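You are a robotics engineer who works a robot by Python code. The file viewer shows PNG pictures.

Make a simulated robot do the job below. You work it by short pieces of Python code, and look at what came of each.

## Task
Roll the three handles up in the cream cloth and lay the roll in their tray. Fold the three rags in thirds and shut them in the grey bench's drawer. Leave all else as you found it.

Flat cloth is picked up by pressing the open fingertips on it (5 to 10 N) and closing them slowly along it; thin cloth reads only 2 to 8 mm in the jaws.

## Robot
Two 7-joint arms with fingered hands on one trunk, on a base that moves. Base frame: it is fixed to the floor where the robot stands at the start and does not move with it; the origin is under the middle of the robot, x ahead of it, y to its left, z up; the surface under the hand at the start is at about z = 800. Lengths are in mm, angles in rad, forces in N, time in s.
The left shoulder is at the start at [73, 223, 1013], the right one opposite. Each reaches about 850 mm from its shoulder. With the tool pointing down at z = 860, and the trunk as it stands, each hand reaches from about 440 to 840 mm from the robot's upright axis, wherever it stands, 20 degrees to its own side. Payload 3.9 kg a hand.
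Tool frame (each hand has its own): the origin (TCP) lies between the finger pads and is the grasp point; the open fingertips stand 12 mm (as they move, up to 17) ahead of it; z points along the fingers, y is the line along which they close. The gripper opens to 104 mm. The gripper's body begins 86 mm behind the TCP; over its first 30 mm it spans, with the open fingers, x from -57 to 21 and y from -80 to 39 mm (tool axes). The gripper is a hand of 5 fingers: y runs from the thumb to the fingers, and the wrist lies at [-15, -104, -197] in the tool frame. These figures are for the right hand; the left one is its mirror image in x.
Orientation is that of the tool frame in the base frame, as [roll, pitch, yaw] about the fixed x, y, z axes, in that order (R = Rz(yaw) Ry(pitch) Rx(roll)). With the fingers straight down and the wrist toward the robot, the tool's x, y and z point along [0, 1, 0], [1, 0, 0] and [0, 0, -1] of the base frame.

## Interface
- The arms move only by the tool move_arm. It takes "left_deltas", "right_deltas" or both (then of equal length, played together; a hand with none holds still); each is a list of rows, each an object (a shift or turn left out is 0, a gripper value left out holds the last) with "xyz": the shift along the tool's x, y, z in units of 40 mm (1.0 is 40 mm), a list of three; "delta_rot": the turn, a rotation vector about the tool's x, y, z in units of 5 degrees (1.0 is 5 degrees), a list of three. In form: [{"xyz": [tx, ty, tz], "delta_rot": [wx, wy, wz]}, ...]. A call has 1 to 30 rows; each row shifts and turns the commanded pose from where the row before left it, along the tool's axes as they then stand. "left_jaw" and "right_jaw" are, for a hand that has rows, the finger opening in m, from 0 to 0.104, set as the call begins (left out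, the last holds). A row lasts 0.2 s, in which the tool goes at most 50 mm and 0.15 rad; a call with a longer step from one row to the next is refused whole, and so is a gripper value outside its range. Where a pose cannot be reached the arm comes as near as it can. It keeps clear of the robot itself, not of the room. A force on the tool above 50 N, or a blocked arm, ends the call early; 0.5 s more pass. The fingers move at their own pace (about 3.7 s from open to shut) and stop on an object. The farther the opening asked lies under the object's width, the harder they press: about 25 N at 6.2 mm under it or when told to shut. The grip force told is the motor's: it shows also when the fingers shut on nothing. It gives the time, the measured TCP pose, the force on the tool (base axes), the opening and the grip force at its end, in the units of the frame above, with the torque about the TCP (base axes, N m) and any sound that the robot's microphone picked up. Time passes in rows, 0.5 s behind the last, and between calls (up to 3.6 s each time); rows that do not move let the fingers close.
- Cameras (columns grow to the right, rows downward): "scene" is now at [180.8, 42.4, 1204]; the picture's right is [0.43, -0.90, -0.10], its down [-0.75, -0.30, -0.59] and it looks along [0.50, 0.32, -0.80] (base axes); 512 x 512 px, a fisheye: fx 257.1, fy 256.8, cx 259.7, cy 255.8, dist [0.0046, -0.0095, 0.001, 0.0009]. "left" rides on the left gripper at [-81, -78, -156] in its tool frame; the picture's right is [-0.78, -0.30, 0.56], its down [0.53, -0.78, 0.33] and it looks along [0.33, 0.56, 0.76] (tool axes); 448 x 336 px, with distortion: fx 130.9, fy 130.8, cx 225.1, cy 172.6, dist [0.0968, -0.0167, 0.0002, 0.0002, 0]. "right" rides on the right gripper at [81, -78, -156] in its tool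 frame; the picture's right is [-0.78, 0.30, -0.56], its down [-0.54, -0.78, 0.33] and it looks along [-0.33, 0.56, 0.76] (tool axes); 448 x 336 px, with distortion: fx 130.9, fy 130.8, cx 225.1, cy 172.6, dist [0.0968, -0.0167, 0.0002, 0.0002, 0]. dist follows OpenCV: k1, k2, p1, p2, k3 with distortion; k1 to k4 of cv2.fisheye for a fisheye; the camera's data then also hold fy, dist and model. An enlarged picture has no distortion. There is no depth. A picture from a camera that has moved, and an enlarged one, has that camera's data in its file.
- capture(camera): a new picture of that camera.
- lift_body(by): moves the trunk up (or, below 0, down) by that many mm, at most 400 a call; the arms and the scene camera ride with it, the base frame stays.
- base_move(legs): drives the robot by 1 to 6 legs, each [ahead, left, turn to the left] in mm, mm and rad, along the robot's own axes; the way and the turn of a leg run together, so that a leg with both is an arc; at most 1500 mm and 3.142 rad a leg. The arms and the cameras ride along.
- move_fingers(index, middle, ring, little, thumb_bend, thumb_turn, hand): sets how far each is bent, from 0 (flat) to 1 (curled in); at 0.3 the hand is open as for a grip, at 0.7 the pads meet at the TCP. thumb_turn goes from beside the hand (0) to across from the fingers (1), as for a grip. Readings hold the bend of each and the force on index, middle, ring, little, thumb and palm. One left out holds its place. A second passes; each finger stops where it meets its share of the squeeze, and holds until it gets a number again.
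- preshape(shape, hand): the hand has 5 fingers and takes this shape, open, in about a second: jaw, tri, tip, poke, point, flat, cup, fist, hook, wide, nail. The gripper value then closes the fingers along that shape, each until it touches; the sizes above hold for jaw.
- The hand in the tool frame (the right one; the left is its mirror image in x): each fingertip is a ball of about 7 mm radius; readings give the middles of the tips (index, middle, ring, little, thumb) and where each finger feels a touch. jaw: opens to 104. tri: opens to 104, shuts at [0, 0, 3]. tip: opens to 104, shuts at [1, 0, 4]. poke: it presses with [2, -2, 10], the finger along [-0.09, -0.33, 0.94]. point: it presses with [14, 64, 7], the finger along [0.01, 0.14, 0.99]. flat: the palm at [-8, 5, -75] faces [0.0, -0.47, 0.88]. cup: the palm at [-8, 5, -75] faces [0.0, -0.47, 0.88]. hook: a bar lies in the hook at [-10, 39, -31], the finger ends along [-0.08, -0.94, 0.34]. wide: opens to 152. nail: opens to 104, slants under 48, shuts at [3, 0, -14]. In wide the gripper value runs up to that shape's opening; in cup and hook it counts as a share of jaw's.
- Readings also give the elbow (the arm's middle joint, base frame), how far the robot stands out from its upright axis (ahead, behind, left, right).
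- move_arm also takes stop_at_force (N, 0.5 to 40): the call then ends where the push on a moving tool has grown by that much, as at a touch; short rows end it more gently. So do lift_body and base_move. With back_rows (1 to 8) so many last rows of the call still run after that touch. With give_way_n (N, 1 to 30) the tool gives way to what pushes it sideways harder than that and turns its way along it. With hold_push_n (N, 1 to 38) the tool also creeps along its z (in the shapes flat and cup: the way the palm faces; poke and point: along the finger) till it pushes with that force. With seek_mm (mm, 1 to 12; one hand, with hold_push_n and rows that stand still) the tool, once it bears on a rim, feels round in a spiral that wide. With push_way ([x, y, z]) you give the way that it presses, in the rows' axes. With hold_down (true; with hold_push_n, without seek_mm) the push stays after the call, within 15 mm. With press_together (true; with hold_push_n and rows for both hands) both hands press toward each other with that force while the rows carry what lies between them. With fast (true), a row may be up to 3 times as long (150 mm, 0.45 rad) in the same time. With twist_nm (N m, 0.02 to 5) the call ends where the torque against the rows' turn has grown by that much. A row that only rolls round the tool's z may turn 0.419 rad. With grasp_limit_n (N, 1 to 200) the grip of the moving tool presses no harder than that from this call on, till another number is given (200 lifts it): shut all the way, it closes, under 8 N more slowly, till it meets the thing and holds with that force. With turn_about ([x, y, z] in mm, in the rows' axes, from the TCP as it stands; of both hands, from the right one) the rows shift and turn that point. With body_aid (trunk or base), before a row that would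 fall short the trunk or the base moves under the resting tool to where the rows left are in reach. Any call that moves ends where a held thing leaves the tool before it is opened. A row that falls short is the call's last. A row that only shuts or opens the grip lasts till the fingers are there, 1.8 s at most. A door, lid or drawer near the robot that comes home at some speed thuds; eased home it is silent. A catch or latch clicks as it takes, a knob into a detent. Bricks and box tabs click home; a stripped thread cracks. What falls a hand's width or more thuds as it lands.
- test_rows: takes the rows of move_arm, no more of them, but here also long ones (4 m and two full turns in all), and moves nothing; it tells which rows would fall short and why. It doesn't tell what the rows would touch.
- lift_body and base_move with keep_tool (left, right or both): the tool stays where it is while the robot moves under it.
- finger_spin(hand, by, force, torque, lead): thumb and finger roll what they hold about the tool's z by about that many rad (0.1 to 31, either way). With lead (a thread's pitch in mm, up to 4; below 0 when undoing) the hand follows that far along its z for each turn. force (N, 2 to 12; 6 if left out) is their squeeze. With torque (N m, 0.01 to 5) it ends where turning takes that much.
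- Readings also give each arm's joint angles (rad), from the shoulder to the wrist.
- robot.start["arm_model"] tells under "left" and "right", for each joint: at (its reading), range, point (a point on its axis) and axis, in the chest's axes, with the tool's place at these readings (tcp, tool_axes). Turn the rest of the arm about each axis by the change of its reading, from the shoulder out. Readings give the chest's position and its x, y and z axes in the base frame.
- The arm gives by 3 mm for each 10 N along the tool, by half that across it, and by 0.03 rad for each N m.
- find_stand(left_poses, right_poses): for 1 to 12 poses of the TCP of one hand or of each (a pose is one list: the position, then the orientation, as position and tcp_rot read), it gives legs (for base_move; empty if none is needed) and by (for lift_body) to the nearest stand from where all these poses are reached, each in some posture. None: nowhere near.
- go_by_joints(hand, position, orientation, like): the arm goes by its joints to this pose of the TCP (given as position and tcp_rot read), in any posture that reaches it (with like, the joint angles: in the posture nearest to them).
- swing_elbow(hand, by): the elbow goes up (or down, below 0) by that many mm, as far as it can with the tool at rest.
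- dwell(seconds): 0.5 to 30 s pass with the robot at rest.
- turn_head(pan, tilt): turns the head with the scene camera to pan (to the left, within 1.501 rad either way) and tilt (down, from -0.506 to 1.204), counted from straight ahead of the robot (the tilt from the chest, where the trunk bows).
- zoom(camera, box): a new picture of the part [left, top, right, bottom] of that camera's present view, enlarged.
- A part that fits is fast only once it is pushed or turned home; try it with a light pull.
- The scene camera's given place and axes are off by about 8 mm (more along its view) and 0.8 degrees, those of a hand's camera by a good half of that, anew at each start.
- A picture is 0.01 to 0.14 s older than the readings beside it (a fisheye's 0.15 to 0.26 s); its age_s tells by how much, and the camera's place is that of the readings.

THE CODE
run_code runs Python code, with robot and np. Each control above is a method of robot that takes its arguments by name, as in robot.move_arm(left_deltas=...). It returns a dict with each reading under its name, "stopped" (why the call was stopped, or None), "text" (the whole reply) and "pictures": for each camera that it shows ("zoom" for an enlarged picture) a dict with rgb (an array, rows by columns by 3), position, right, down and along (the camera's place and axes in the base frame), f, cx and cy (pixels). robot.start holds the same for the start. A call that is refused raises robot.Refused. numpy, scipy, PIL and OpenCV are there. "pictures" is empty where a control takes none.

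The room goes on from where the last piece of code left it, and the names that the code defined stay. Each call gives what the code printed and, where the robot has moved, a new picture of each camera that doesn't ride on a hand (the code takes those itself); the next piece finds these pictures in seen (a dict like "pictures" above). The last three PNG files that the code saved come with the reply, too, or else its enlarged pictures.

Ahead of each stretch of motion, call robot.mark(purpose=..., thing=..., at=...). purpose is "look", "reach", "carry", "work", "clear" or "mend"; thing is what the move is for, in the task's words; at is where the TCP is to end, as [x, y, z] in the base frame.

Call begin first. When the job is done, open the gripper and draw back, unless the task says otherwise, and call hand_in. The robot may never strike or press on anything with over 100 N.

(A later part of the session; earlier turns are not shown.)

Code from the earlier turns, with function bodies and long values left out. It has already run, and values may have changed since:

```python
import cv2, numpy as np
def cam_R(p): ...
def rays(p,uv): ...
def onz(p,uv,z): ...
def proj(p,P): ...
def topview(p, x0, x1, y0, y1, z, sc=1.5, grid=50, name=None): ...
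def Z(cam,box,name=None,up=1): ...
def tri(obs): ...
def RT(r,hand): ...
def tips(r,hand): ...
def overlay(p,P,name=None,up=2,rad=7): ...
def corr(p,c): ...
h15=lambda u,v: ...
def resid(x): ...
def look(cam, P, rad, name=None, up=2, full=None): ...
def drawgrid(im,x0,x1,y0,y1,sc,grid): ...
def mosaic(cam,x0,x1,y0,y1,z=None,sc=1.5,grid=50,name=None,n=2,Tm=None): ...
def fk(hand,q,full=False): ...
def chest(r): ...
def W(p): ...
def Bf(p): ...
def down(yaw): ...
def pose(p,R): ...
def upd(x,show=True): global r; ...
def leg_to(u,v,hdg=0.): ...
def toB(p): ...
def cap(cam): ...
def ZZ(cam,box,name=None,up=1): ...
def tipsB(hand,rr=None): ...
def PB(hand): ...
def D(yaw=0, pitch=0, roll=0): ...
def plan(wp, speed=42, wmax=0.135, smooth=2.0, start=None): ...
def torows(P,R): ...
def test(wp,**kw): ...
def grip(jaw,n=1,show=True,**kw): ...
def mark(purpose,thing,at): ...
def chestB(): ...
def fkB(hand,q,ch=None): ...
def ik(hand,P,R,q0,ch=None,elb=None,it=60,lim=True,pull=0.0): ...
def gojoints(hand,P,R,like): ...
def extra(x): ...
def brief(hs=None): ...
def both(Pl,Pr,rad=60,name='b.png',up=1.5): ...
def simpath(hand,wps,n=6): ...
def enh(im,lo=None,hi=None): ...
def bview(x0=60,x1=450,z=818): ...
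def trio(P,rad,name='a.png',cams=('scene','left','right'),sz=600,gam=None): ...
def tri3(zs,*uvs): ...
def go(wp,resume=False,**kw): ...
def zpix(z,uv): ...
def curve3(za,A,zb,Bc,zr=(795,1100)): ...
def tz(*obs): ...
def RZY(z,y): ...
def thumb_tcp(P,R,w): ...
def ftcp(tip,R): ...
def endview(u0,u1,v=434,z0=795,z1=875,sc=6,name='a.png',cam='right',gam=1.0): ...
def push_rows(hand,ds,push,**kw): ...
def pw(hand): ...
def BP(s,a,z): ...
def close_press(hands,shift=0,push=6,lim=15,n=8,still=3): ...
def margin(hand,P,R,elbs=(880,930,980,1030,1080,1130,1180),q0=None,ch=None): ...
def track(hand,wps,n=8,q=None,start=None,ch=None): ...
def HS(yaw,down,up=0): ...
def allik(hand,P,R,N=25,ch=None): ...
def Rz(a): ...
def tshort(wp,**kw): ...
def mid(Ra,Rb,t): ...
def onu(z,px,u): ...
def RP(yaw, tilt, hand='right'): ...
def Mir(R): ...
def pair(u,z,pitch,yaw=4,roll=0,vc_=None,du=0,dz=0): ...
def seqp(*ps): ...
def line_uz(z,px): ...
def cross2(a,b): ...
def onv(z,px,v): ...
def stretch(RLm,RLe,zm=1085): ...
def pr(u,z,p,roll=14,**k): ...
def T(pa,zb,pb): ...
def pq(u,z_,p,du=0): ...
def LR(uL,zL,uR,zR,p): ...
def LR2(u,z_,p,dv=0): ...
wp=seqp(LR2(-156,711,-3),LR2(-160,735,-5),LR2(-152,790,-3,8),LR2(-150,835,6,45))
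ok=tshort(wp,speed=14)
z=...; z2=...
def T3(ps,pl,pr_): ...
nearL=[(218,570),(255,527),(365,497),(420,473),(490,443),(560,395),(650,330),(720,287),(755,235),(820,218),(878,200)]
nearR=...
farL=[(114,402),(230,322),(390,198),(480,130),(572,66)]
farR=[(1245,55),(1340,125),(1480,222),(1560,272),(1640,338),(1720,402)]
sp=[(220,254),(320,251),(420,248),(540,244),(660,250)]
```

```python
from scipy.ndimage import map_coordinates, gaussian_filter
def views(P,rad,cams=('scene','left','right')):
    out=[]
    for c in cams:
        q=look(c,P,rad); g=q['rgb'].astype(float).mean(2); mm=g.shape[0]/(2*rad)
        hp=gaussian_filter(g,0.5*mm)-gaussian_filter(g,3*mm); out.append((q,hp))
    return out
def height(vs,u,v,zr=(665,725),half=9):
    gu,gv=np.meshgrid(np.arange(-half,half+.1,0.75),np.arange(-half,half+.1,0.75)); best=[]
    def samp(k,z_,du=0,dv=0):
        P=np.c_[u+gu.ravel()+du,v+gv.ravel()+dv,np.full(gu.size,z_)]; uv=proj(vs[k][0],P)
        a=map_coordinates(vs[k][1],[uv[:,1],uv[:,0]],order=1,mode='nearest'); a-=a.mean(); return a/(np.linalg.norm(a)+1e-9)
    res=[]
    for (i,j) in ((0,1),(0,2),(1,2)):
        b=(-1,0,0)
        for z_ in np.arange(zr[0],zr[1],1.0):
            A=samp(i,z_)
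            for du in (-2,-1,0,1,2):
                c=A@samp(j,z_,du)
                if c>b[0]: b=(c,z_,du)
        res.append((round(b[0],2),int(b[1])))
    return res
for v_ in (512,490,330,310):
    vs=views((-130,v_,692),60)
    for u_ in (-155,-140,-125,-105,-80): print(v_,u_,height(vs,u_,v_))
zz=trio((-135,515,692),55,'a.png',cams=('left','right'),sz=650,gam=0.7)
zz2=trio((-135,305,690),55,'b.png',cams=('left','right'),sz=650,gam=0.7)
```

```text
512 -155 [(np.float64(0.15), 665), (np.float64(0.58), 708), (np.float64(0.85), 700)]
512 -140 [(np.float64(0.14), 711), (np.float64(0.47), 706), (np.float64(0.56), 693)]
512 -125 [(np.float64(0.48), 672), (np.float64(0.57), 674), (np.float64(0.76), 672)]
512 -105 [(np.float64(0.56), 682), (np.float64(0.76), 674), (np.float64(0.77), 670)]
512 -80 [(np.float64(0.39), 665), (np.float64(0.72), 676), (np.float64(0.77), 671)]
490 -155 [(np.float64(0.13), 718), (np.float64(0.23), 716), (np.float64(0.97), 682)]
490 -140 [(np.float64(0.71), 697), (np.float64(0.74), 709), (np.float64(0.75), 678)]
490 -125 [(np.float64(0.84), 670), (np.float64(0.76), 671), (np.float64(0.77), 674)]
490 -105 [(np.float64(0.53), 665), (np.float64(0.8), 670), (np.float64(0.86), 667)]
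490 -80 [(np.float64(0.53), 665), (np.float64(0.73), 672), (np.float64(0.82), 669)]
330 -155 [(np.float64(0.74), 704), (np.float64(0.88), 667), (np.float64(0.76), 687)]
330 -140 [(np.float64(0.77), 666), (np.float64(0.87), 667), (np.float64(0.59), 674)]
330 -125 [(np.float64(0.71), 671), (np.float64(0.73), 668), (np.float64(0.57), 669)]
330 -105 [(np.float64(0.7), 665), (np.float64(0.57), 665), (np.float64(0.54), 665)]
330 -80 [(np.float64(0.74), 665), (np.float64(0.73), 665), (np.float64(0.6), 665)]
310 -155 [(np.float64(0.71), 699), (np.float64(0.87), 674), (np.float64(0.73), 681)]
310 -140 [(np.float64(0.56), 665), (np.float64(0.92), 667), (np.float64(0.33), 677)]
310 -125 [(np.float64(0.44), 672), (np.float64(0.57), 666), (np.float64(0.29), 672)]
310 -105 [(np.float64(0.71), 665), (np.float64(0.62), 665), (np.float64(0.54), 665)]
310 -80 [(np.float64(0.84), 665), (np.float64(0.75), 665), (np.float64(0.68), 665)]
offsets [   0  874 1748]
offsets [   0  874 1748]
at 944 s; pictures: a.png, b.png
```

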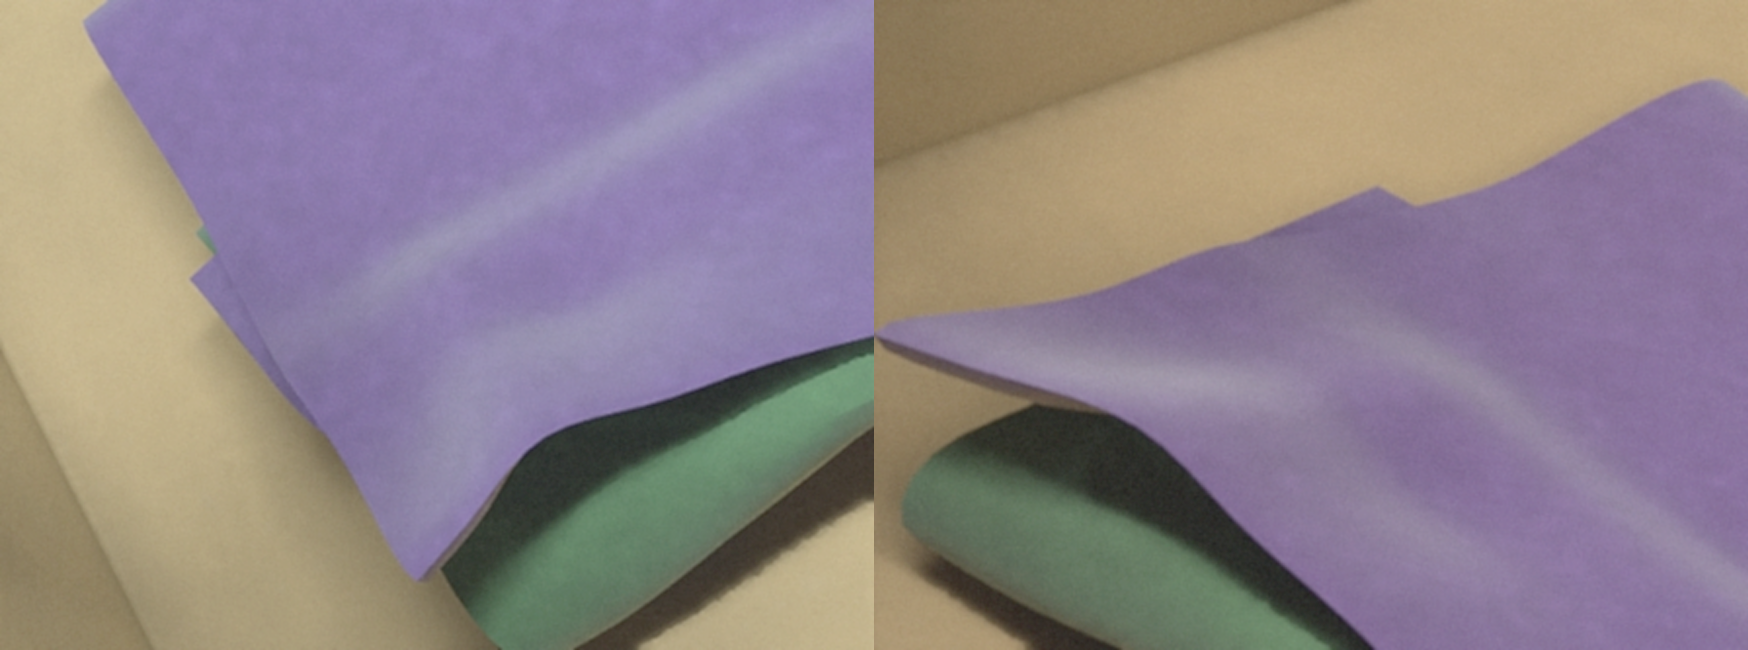

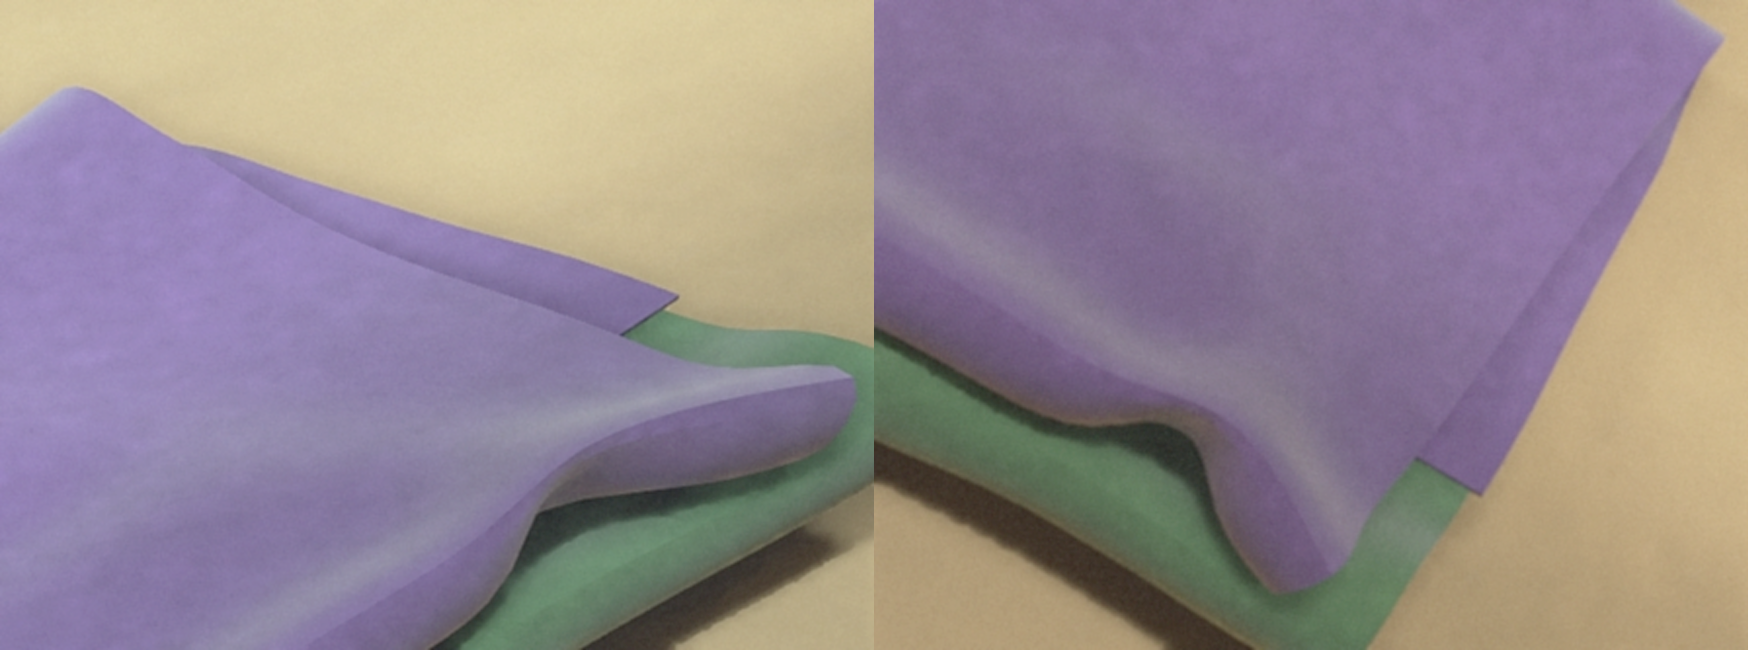

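```python
print('hood L',tz((zz[0],(545,437)),(zz[1],(1118,416))),'tip L',tz((zz[0],(422,580)),(zz[1],(878,335))))
print('hood R',tz((zz2[0],(538,512)),(zz2[1],(1175,425))),'tip R',tz((zz2[0],(852,378)),(zz2[1],(1335,572))))
print('green corner L',tz((zz[0],(500,655)),(zz[1],(905,515))))
def height2(vs,u,v,zr=(655,715),half=5):
    gu,gv=np.meshgrid(np.arange(-half,half+.1,0.5),np.arange(-2*half,2*half+.1,0.5)); b=(-1,)
    def samp(k,z_,sl,du=0):
        P=np.c_[u+gu.ravel()+du,v+gv.ravel(),z_+sl*gu.ravel()]; uv=proj(vs[k][0],P)
        a=map_coordinates(vs[k][1],[uv[:,1],uv[:,0]],order=1,mode='nearest').reshape(gu.shape); a=(a-a.mean(0)).ravel(); return a/(np.linalg.norm(a)+1e-9)
    for sl in (-0.8,-0.4,0,0.4):
        for z_ in np.arange(zr[0],zr[1],1.0):
            A=samp(0,z_,sl)
            for du in (-1.5,-0.75,0,0.75,1.5):
                c=float(A@samp(1,z_,sl,du))
                if c>b[0]: b=(round(c,2),int(z_),sl)
    return b
for v_ in (515,500,325,305):
    vs=views((-150,v_,685),50,cams=('left','right'))
    print(v_,[(u_,height2(vs,u_,v_)) for u_ in (-172,-164,-155,-146,-137,-128,-115)])
vs=views((-200,400,660),50,cams=('left','right')); print('floor',height2(vs,-205,400,zr=(645,680)))
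```

```text
hood L (array([-163.95,  513.05,  704.86]), array([0.74, 0.74])) tip L (array([-168.62,  537.89,  697.34]), array([1.05, 1.05]))
hood R (array([-160.82,  311.66,  683.27]), array([0.8, 0.8])) tip R (array([-168.04,  283.28,  688.46]), array([1.04, 1.04]))
green corner L (array([-173.47,  541.15,  659.87]), array([0.14, 0.14]))
515 [(-172, (0.94, 677, 0.4)), (-164, (0.82, 702, -0.4)), (-155, (0.76, 657, -0.8)), (-146, (0.54, 697, -0.8)), (-137, (0.66, 684, -0.4)), (-128, (0.48, 680, -0.4)), (-115, (0.8, 671, 0))]
500 [(-172, (0.94, 670, 0.4)), (-164, (0.97, 695, 0.4)), (-155, (0.94, 686, 0.4)), (-146, (0.9, 655, -0.4)), (-137, (0.7, 678, -0.4)), (-128, (0.63, 676, 0)), (-115, (0.72, 669, 0))]
325 [(-172, (0.97, 676, 0)), (-164, (0.89, 678, 0.4)), (-155, (0.45, 705, -0.4)), (-146, (0.58, 677, -0.8)), (-137, (0.65, 675, -0.4)), (-128, (0.81, 671, -0.4)), (-115, (0.8, 665, -0.4))]
305 [(-172, (0.9, 675, 0.4)), (-164, (0.81, 680, 0.4)), (-155, (0.53, 701, -0.8)), (-146, (0.41, 655, -0.8)), (-137, (0.44, 667, -0.8)), (-128, (0.55, 670, -0.8)), (-115, (0.57, 664, -0.4))]
floor (0.57, 649, 0)
at 944 s; pictures: 2207_zoom.png, 2209_zoom.png, 2211_zoom.png
```

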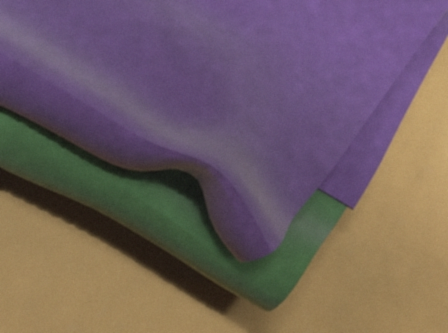

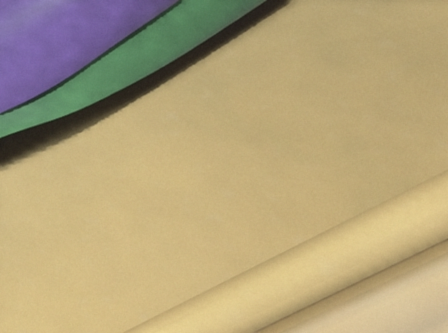

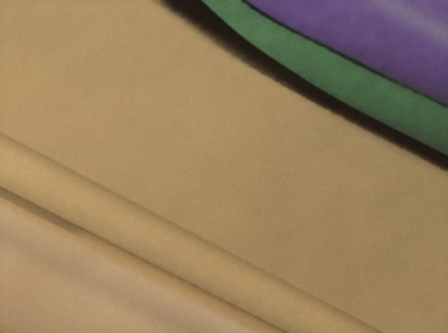

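```python
RLp=Mir(D(6,-4,0)); RRp=D(6,-8,0)
wp={'left':[((-155,520,780),Mir(D(6,0,0))),((-160,511,735),RLp),((-159,511,699),RLp)],
    'right':[((-155,303,780),D(6,-2,0)),((-160,313,732),RRp),((-158,313,693),RRp)]}
ok=tshort(wp,speed=14); print(ok)
if ok:
    mark('mend','purple rag',(-158,313,693))
    x=go(wp,speed=[20,15,9])
    print(tipsB('left')[[0,1,4]].round(0),tipsB('right')[[0,1,4]].round(0))
    zz=trio((-155,515,692),55,'a.png',cams=('left','right'),sz=650,gam=0.6)
    zz2=trio((-155,308,688),55,'b.png',cams=('left','right'),sz=650,gam=0.6)
```

```text
14 every row is in reach
True
t 946.6 stopped None base [-487.22  456.43] 0.001
  left [-159.05  510.38  698.4 ] y [0.99, -0.1, -0.07] z [-0.07, -0.0, -1.0] F [0.42 0.15 0.3 ] w 42.2 g 0.1 ff [0.0, 0.0, 0.0, 0.0, 0.1, 0.0] elb [-252.  830.  980.] q [0.87, 0.53, -1.76, 1.98, 0.15, -1.35, 1.63]
  right [-157.71  312.39  692.8 ] y [0.99, 0.1, -0.14] z [-0.14, -0.02, -0.99] F [ 0.41  0.05 -0.3 ] w 41.9 g 0.0 ff [0.0, 0.1, 0.0, 0.0, 0.0, 0.0] elb [-269.   18. 1032.] q [1.0, 0.78, -1.88, 2.04, 0.24, -1.14, 1.61]
[[-132.  500.  693.]
 [-131.  516.  692.]
 [-189.  513.  697.]] [[-131.  324.  685.]
 [-129.  306.  685.]
 [-187.  309.  693.]]
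offsets [   0  874 1748]
offsets [   0  874 1748]
at 947 s; pictures: scene, a.png, b.png
```

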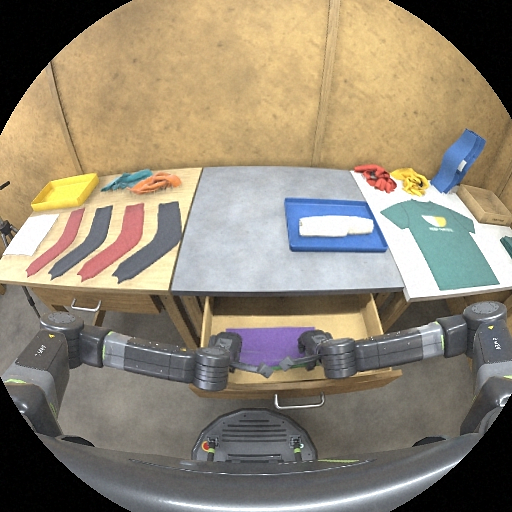

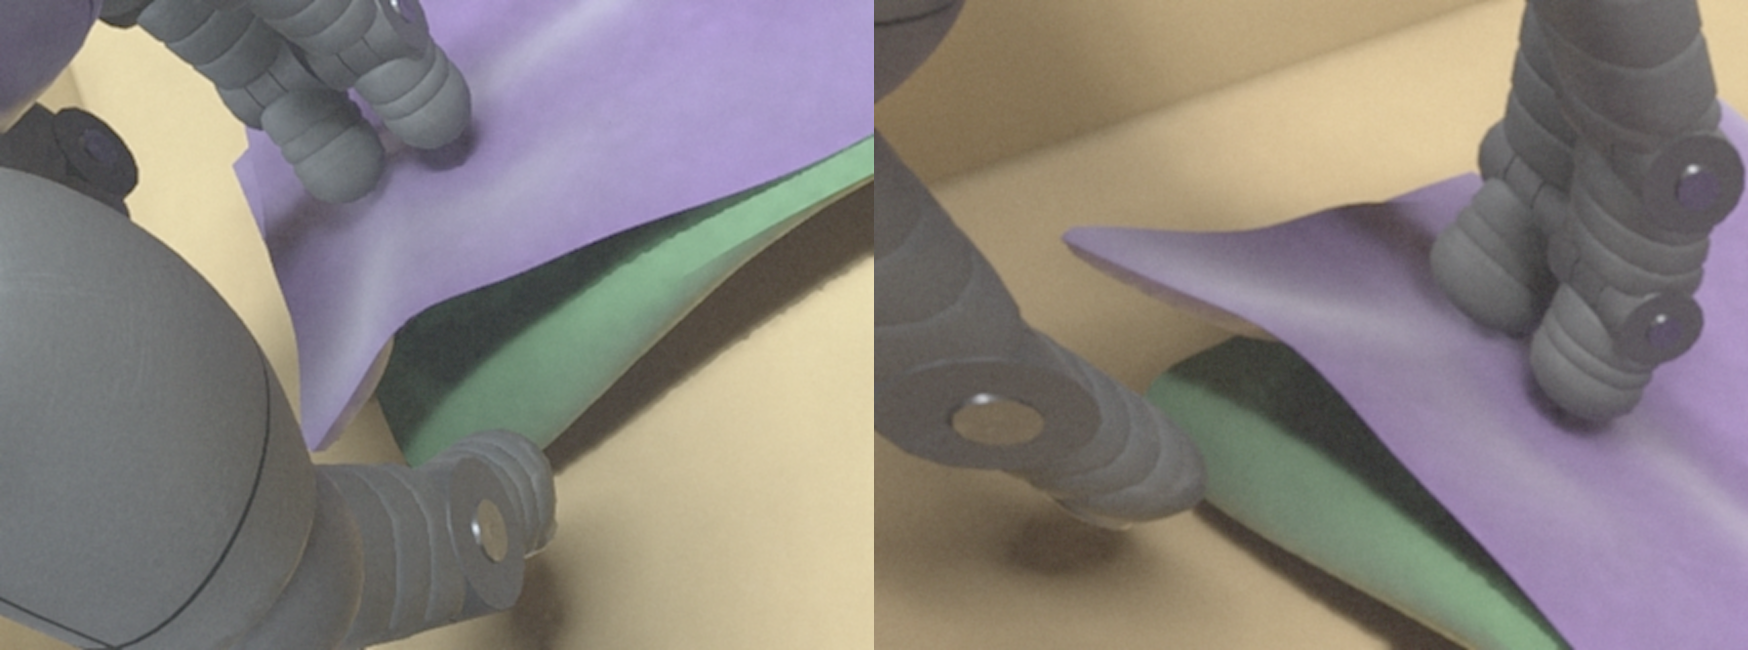

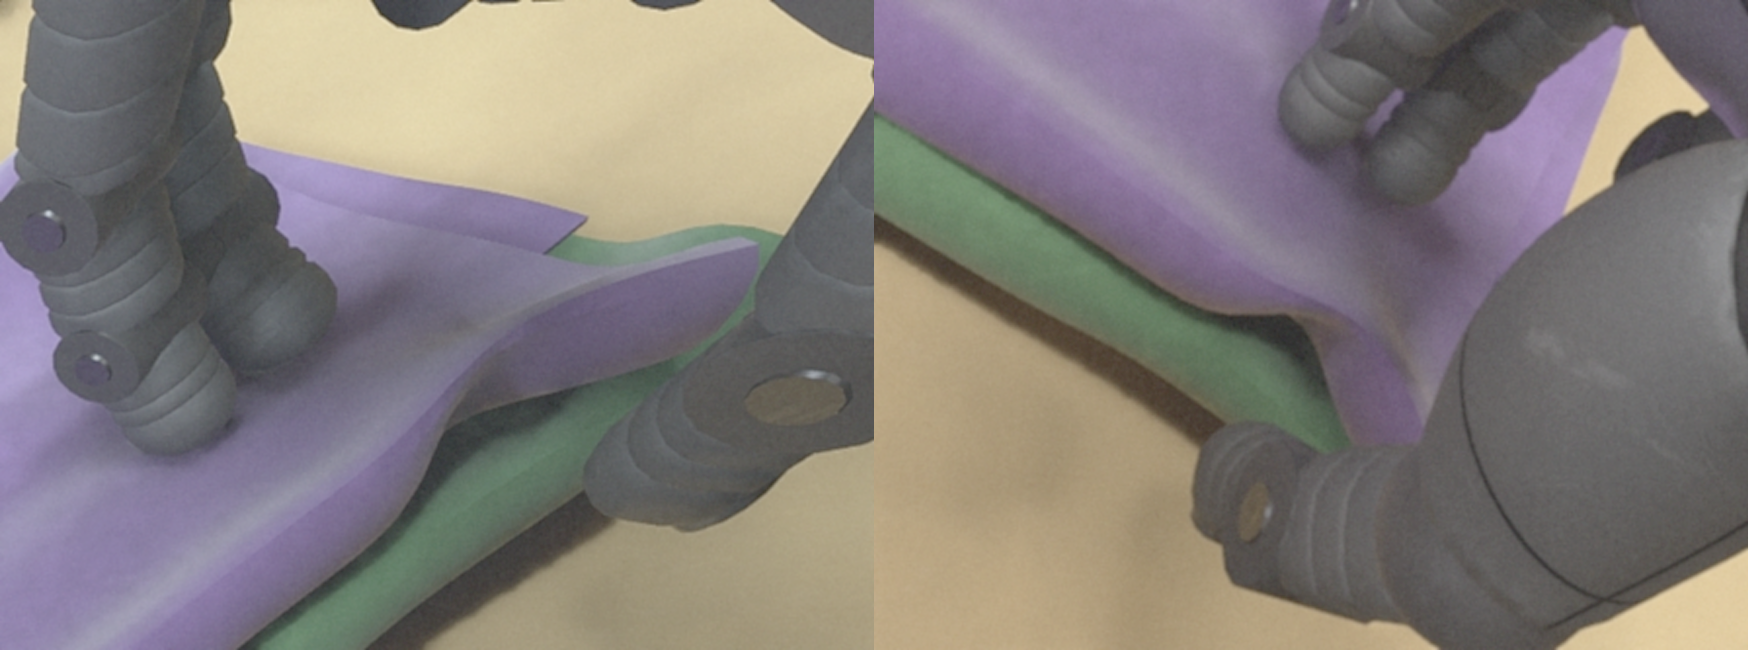

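```python
mark('mend','purple rag',(-147,313,693))
x=go({'left':[((-147,511,699),RLp)],'right':[((-146,313,693),RRp)]},jaw=0,speed=2,still=4,grasp_limit_n=14)
print(tipsB('left')[[0,1,4]].round(0),tipsB('right')[[0,1,4]].round(0))
zz=trio((-150,515,695),50,'a.png',cams=('left','right'),sz=600,gam=0.6)
zz2=trio((-150,308,690),50,'b.png',cams=('left','right'),sz=600,gam=0.6)
```

```text
t 951.6 stopped None base [-487.22  456.43] 0.001
  left [-146.48  510.88  699.7 ] y [0.99, -0.1, -0.07] z [-0.07, 0.01, -1.0] F [0.22 0.17 0.1 ] w 0.0 g 14.4 ff [0.1, 0.1, 0.0, 0.0, 0.0, 0.0] elb [-248.  827.  983.] q [0.89, 0.52, -1.75, 1.95, 0.18, -1.34, 1.61]
  right [-146.03  313.1   693.7 ] y [0.99, 0.1, -0.14] z [-0.14, -0.02, -0.99] F [-0.05 -0.4  -0.6 ] w 0.0 g 14.1 ff [0.0, 0.0, 0.1, 0.0, 0.0, 0.0] elb [-265.   20. 1034.] q [1.01, 0.77, -1.86, 2.01, 0.27, -1.13, 1.59]
   + left_mean force [0.1, 0.07, 0.14]
   + right_mean force [0.07, -0.34, -0.58]
[[-146.  502.  696.]
 [-145.  518.  695.]
 [-155.  512.  697.]] [[-148.  322.  690.]
 [-144.  307.  688.]
 [-157.  312.  692.]]
offsets [   0  807 1614]
offsets [   0  807 1614]
at 952 s; pictures: scene, a.png, b.png
```

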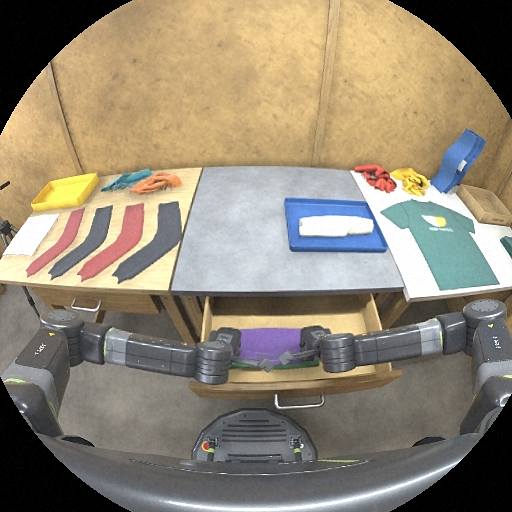

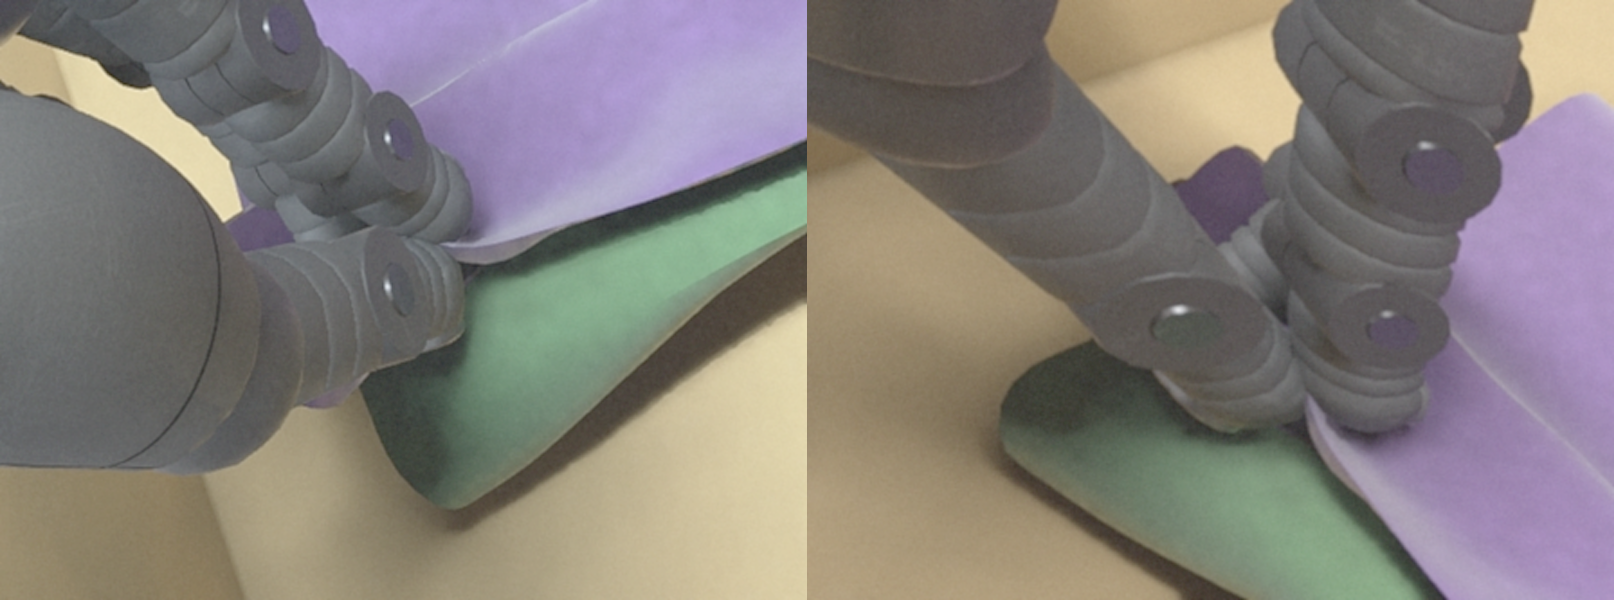

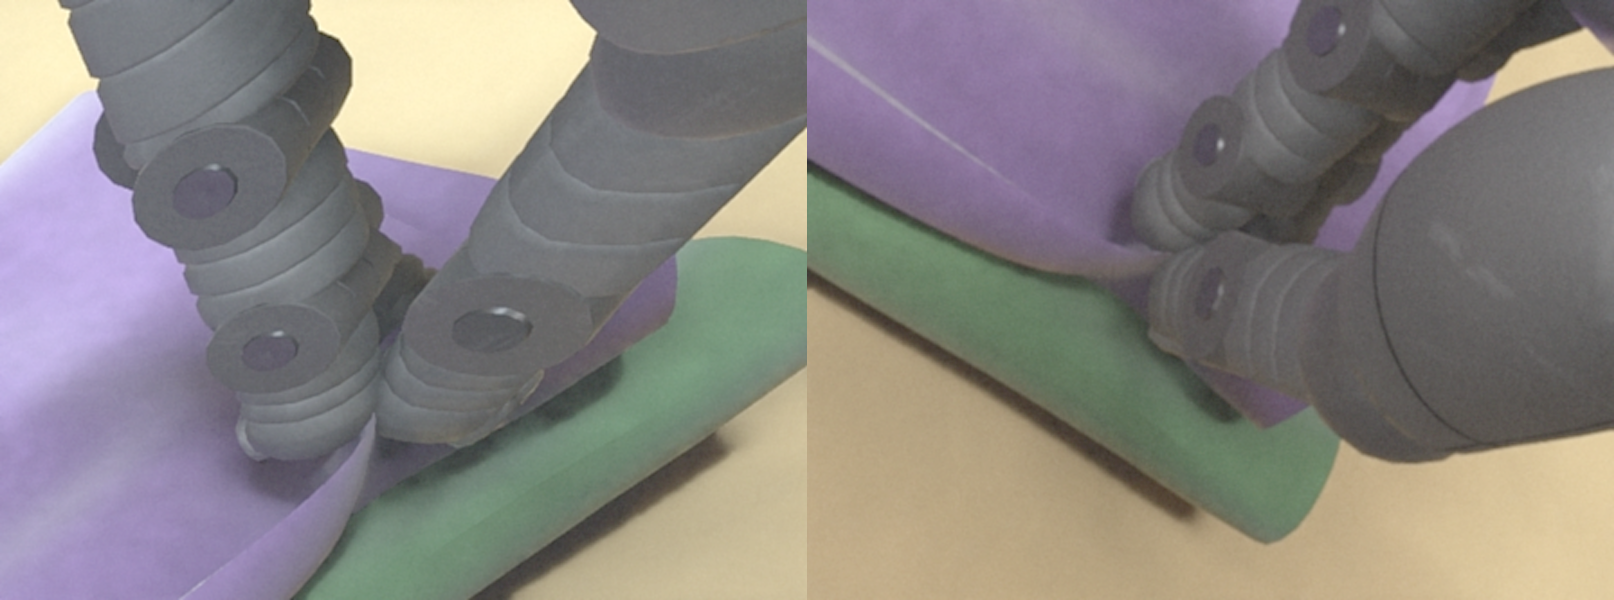

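```python
mark('mend','purple rag',(-132,313,740))
x=go({'left':[((-143,511,715),RLp),((-132,511,743),RLp)],'right':[((-142,313,710),RRp),((-132,313,740),D(6,-4,0))]},speed=[7,10])
zz=trio((-130,500,715),70,'a.png',cams=('left','right'),sz=600,gam=0.6)
zz2=trio((-130,320,715),70,'b.png',cams=('left','right'),sz=600,gam=0.6)
```

```text
t 953.7 stopped None base [-487.22  456.43] 0.001
  left [-131.87  510.81  742.4 ] y [0.99, -0.11, -0.08] z [-0.08, 0.01, -1.0] F [ 0.09 -0.11  0.  ] w 0.0 g 14.1 ff [0.0, 0.0, 0.1, 0.1, 0.0, 0.0] elb [-234.  834. 1004.] q [0.98, 0.54, -1.7, 2.03, 0.3, -1.39, 1.56]
  right [-132.22  313.04  740.  ] y [0.99, 0.11, -0.07] z [-0.07, -0.0, -1.0] F [-0.2   0.03 -0.1 ] w 0.0 g 13.7 ff [0.0, 0.0, 0.1, 0.0, 0.0, 0.0] elb [-266.    8. 1051.] q [1.06, 0.82, -1.82, 2.12, 0.27, -1.19, 1.57]
offsets [   0  807 1614]
offsets [   0  807 1614]
at 954 s; pictures: scene, a.png, b.png
```

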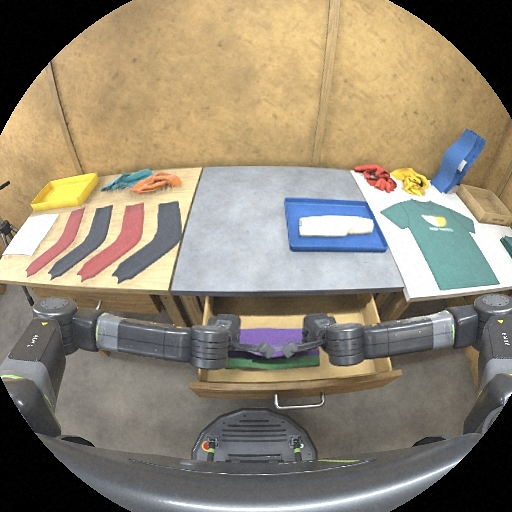

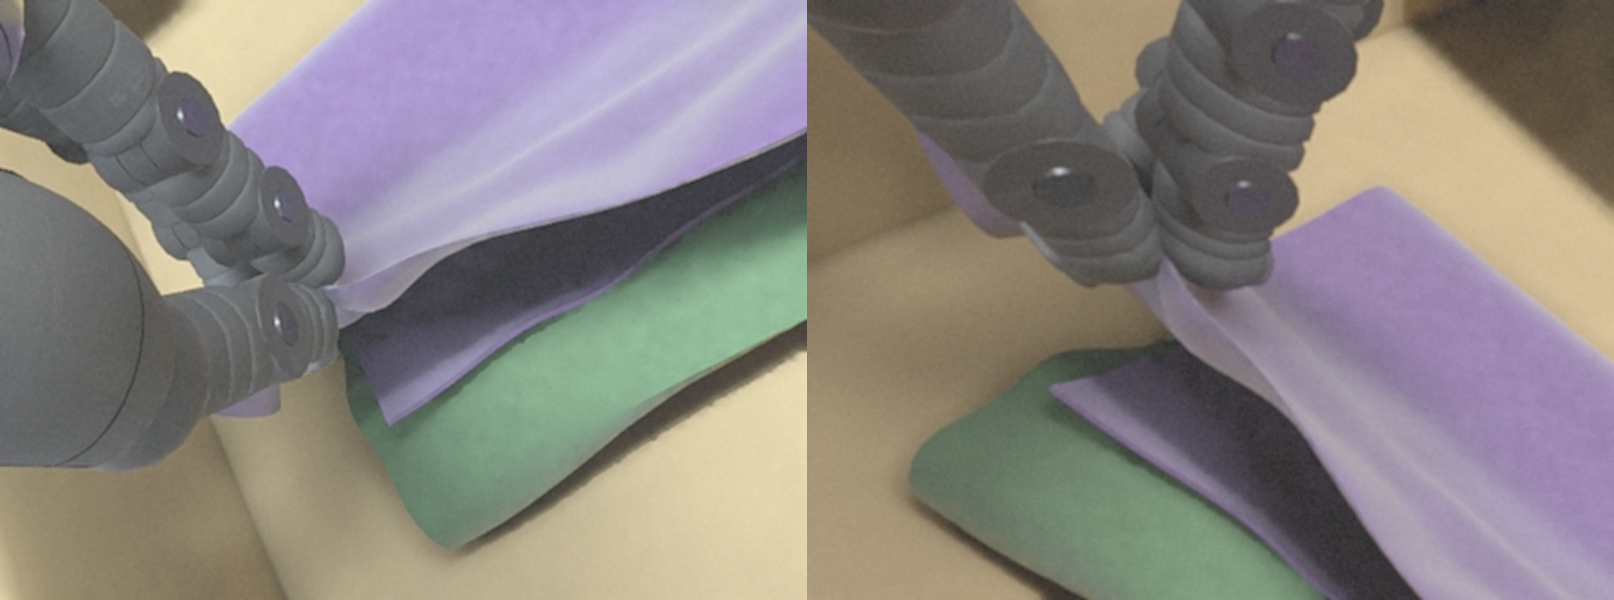

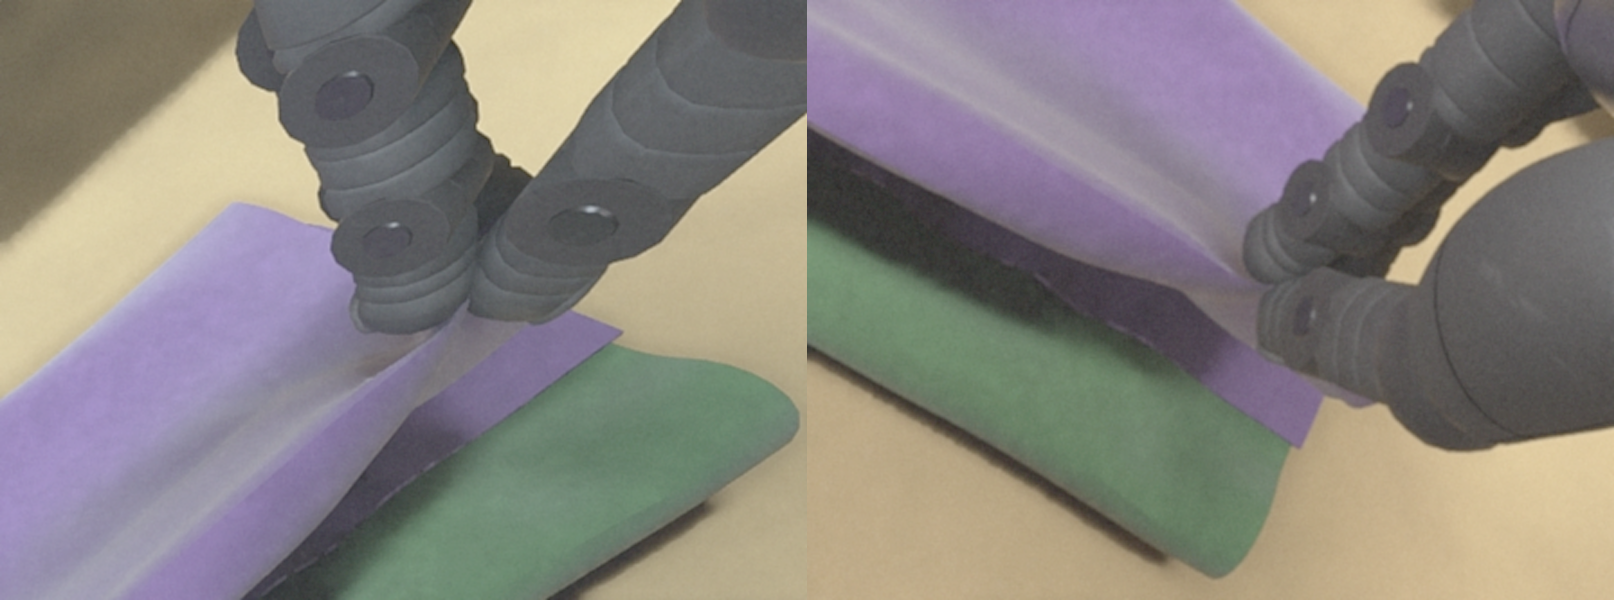

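```python
hw=99
def pv(u,z_,p,v): return pair(u,z_,p,yaw=6,vc_=v)
wp=seqp(pv(-100,785,-2,412),pv(-85,840,-2,412),pv(-100,920,-8,412),pv(-90,1000,-10,420),pv(-35,1066,-4,450),pv(100,1072,6,492),pv(225,1062,14,508))
ok=tshort(wp,speed=22); print(ok)
if ok:
    mark('mend','purple rag',wp['right'][-1][0])
    x=go(wp,speed=[12,16,20,22,24,28,22],still=2)
    z=trio((215,505,940),200,'a.png',cams=('scene',),sz=800)
    z2=trio((215,505,930),190,'b.png',cams=('left','right'),sz=620,gam=0.7)
    z3=trio((-115,408,680),170,'c.png',cams=('scene',),sz=800)
```

```text
31 every row is in reach
True
t 962.7 stopped None base [-487.22  456.43] 0.001
  left [ 223.44  608.76 1063.5 ] y [0.96, -0.1, 0.25] z [0.24, -0.02, -0.97] F [0.41 0.05 0.  ] w 0.0 g 13.7 ff [0.1, 0.1, 0.1, 0.0, 0.0, 0.0] elb [-166.  810. 1159.] q [1.52, 0.46, -1.22, 1.19, 0.86, -1.08, 0.65]
  right [ 224.67  409.97 1060.7 ] y [0.96, 0.1, 0.24] z [0.24, 0.02, -0.97] F [ 0.17 -0.22 -0.7 ] w 0.0 g 14.2 ff [0.0, 0.0, 0.0, 0.0, 0.0, 0.0] elb [-145.  173. 1198.] q [1.66, 0.25, -1.5, 1.07, 0.93, -1.03, 0.87]
   + left_mean force [0.35, 0.07, 0.08]
   + right_mean force [0.21, -0.37, -0.52]
offsets [  0 800]
offsets [   0  834 1668]
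offsets [  0 800]
at 964 s; pictures: scene, a.png, b.png, c.png
```

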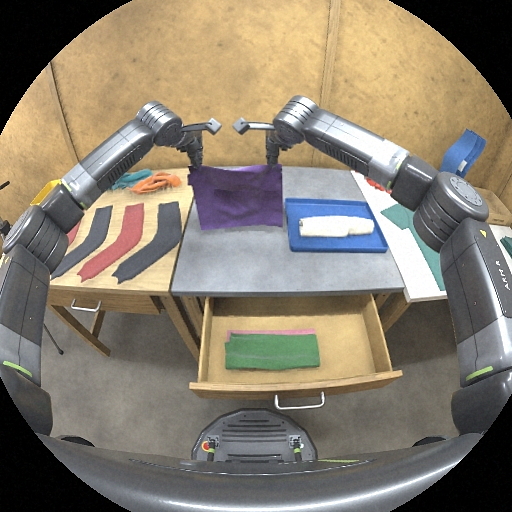

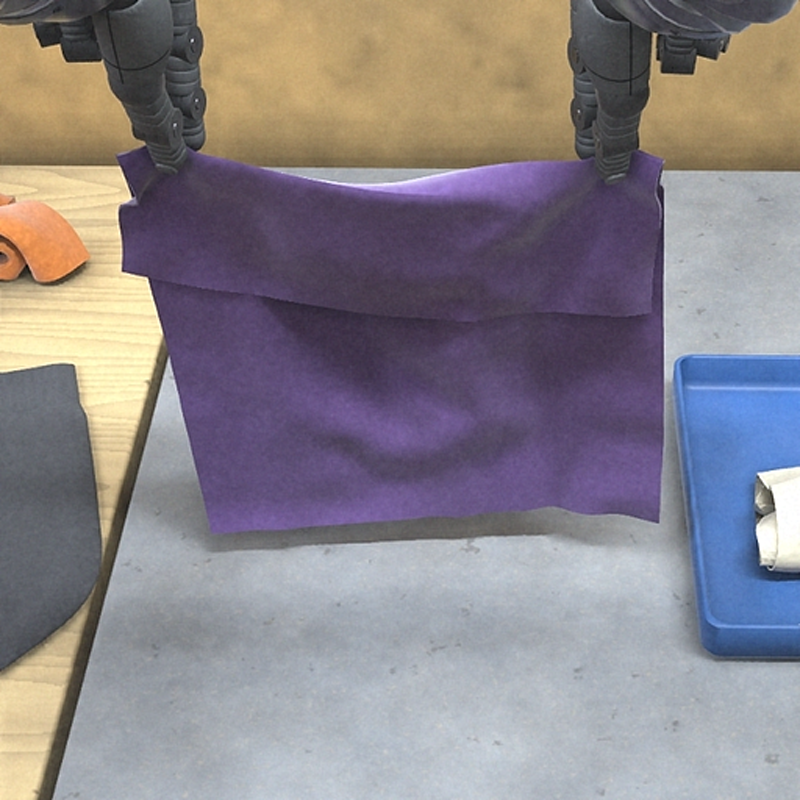

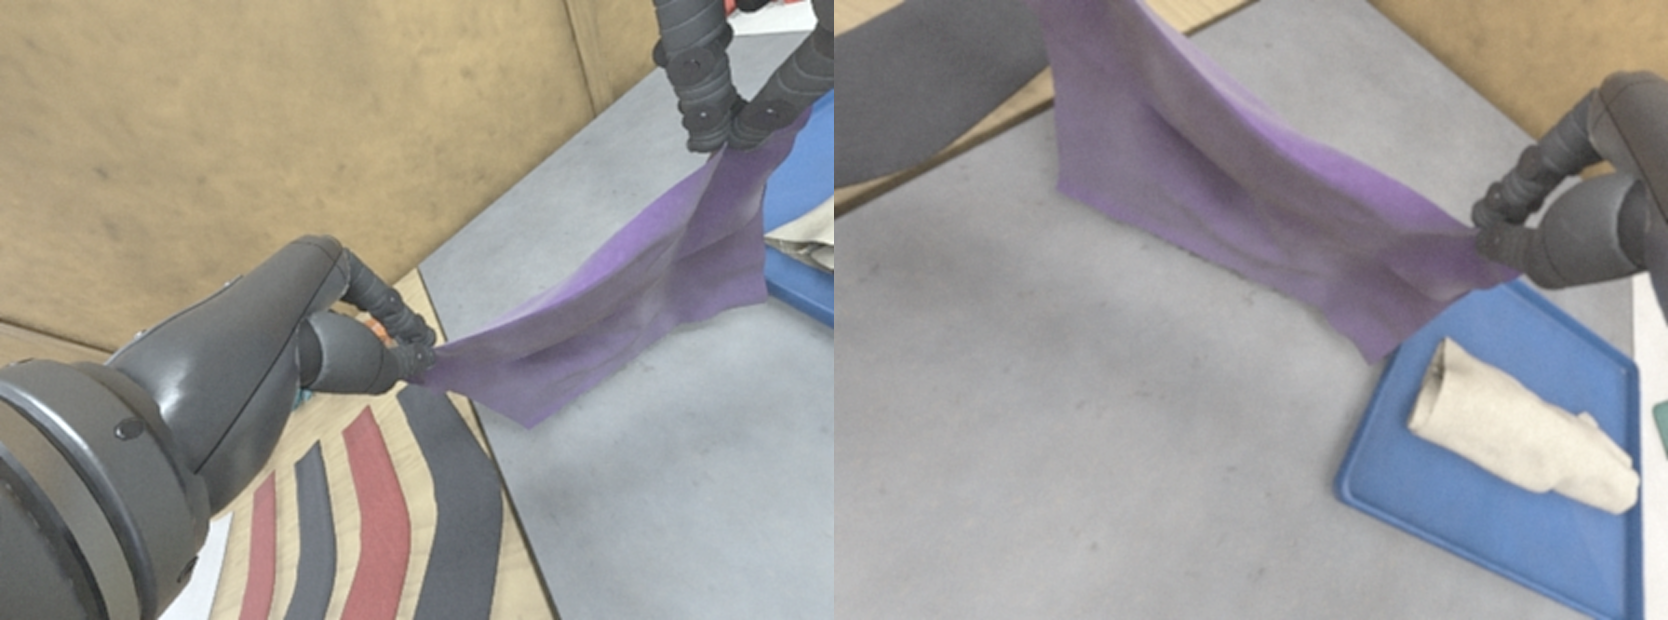

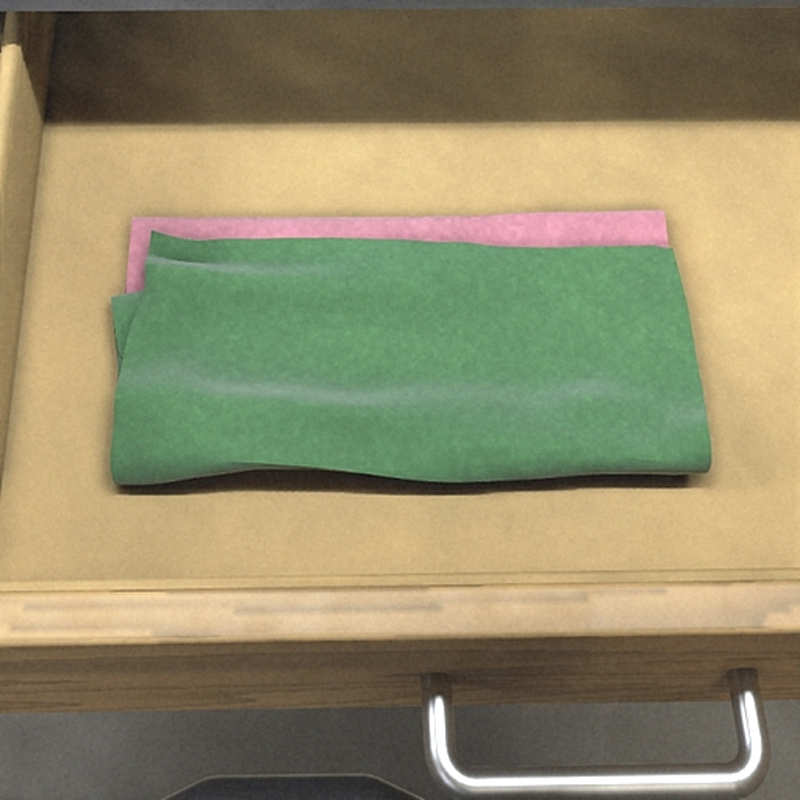

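```python
print('long BL',T((211,532),z2[0],(530,428)),T((211,532),z2[1],(1058,190)))
print('long BR',T((658,522),z2[0],(765,300)),T((658,522),z2[1],(1370,364)))
print('short BR',T((652,315),z2[1],(1440,302)))
for px in ((122,271),(300,304),(470,321),(652,315),(117,153),(663,158)): print(px,onu(z[0],px,212),onu(z[0],px,225))
```

```text
long BL (array([226.6 , 628.94, 814.63]), array([0.89, 0.89])) (array([225.42, 628.99, 815.55]), array([0.56, 0.56]))
long BR (array([222.61, 367.78, 827.82]), array([1.08, 1.08])) (array([221.18, 368.37, 828.52]), array([0.49, 0.49]))
short BR (array([228.19, 382.93, 963.13]), array([0.93, 0.93]))
(122, 271) [[212.   640.92 997.9 ]] [[225.   645.03 989.63]]
(300, 304) [[212.   557.67 979.98]] [[225.   559.95 971.31]]
(470, 321) [[212.   474.43 970.65]] [[225.   474.88 961.77]]
(652, 315) [[212.   384.08 974.64]] [[225.   382.53 965.86]]
(117, 153) [[ 212.    630.62 1058.1 ]] [[ 225.    634.5  1051.16]]
(663, 158) [[ 212.    385.42 1057.51]] [[ 225.    383.91 1050.55]]
at 964 s; pictures: none, as the robot has not moved
```

```python
hw=99; vc=516
def pw(u,z_,p,du=0,dz=0): return pair(u,z_,p,yaw=6,du=du,dz=dz)
wp=seqp(pw(262,1052,16,0,5),pw(264,1034,16,0,6),pw(215,1000,16,-2,4),pw(160,945,18,-5,2),pw(115,893,20,-7),pw(80,868,23,-8),pw(50,840,26,-8),pw(26,819,28,-8))
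ok=tshort(wp,speed=20); print(ok)
if ok:
    mark('mend','purple rag',wp['right'][-1][0])
    x=go(wp,speed=[16,12,20,22,22,18,16,12])
    z=trio((150,510,805),200,'a.png',cams=('scene',),sz=800)
    z2=trio((130,510,805),170,'b.png',cams=('left','right'),sz=620,gam=0.7)
```

```text
22 every row is in reach
True
t 969.2 stopped None base [-487.22  456.43] 0.001
  left [ 16.91 613.96 819.4 ] y [0.88, -0.09, 0.46] z [0.46, -0.05, -0.89] F [0.32 0.16 0.1 ] w 0.0 g 13.7 ff [0.0, 0.0, 0.0, 0.0, 0.0, 0.0] elb [-308.  909. 1004.] q [0.76, 0.83, -1.33, 1.97, -0.24, -1.01, 1.47]
  right [ 33.36 418.26 819.8 ] y [0.88, 0.09, 0.47] z [0.46, 0.05, -0.88] F [ 0.77 -0.3  -0.3 ] w 0.0 g 13.8 ff [0.1, 0.0, 0.0, 0.0, 0.1, 0.0] elb [-206.   99. 1033.] q [1.11, 0.49, -1.74, 1.81, -0.15, -1.25, 1.72]
offsets [  0 800]
offsets [   0  834 1668]
at 969 s; pictures: scene, a.png, b.png
```

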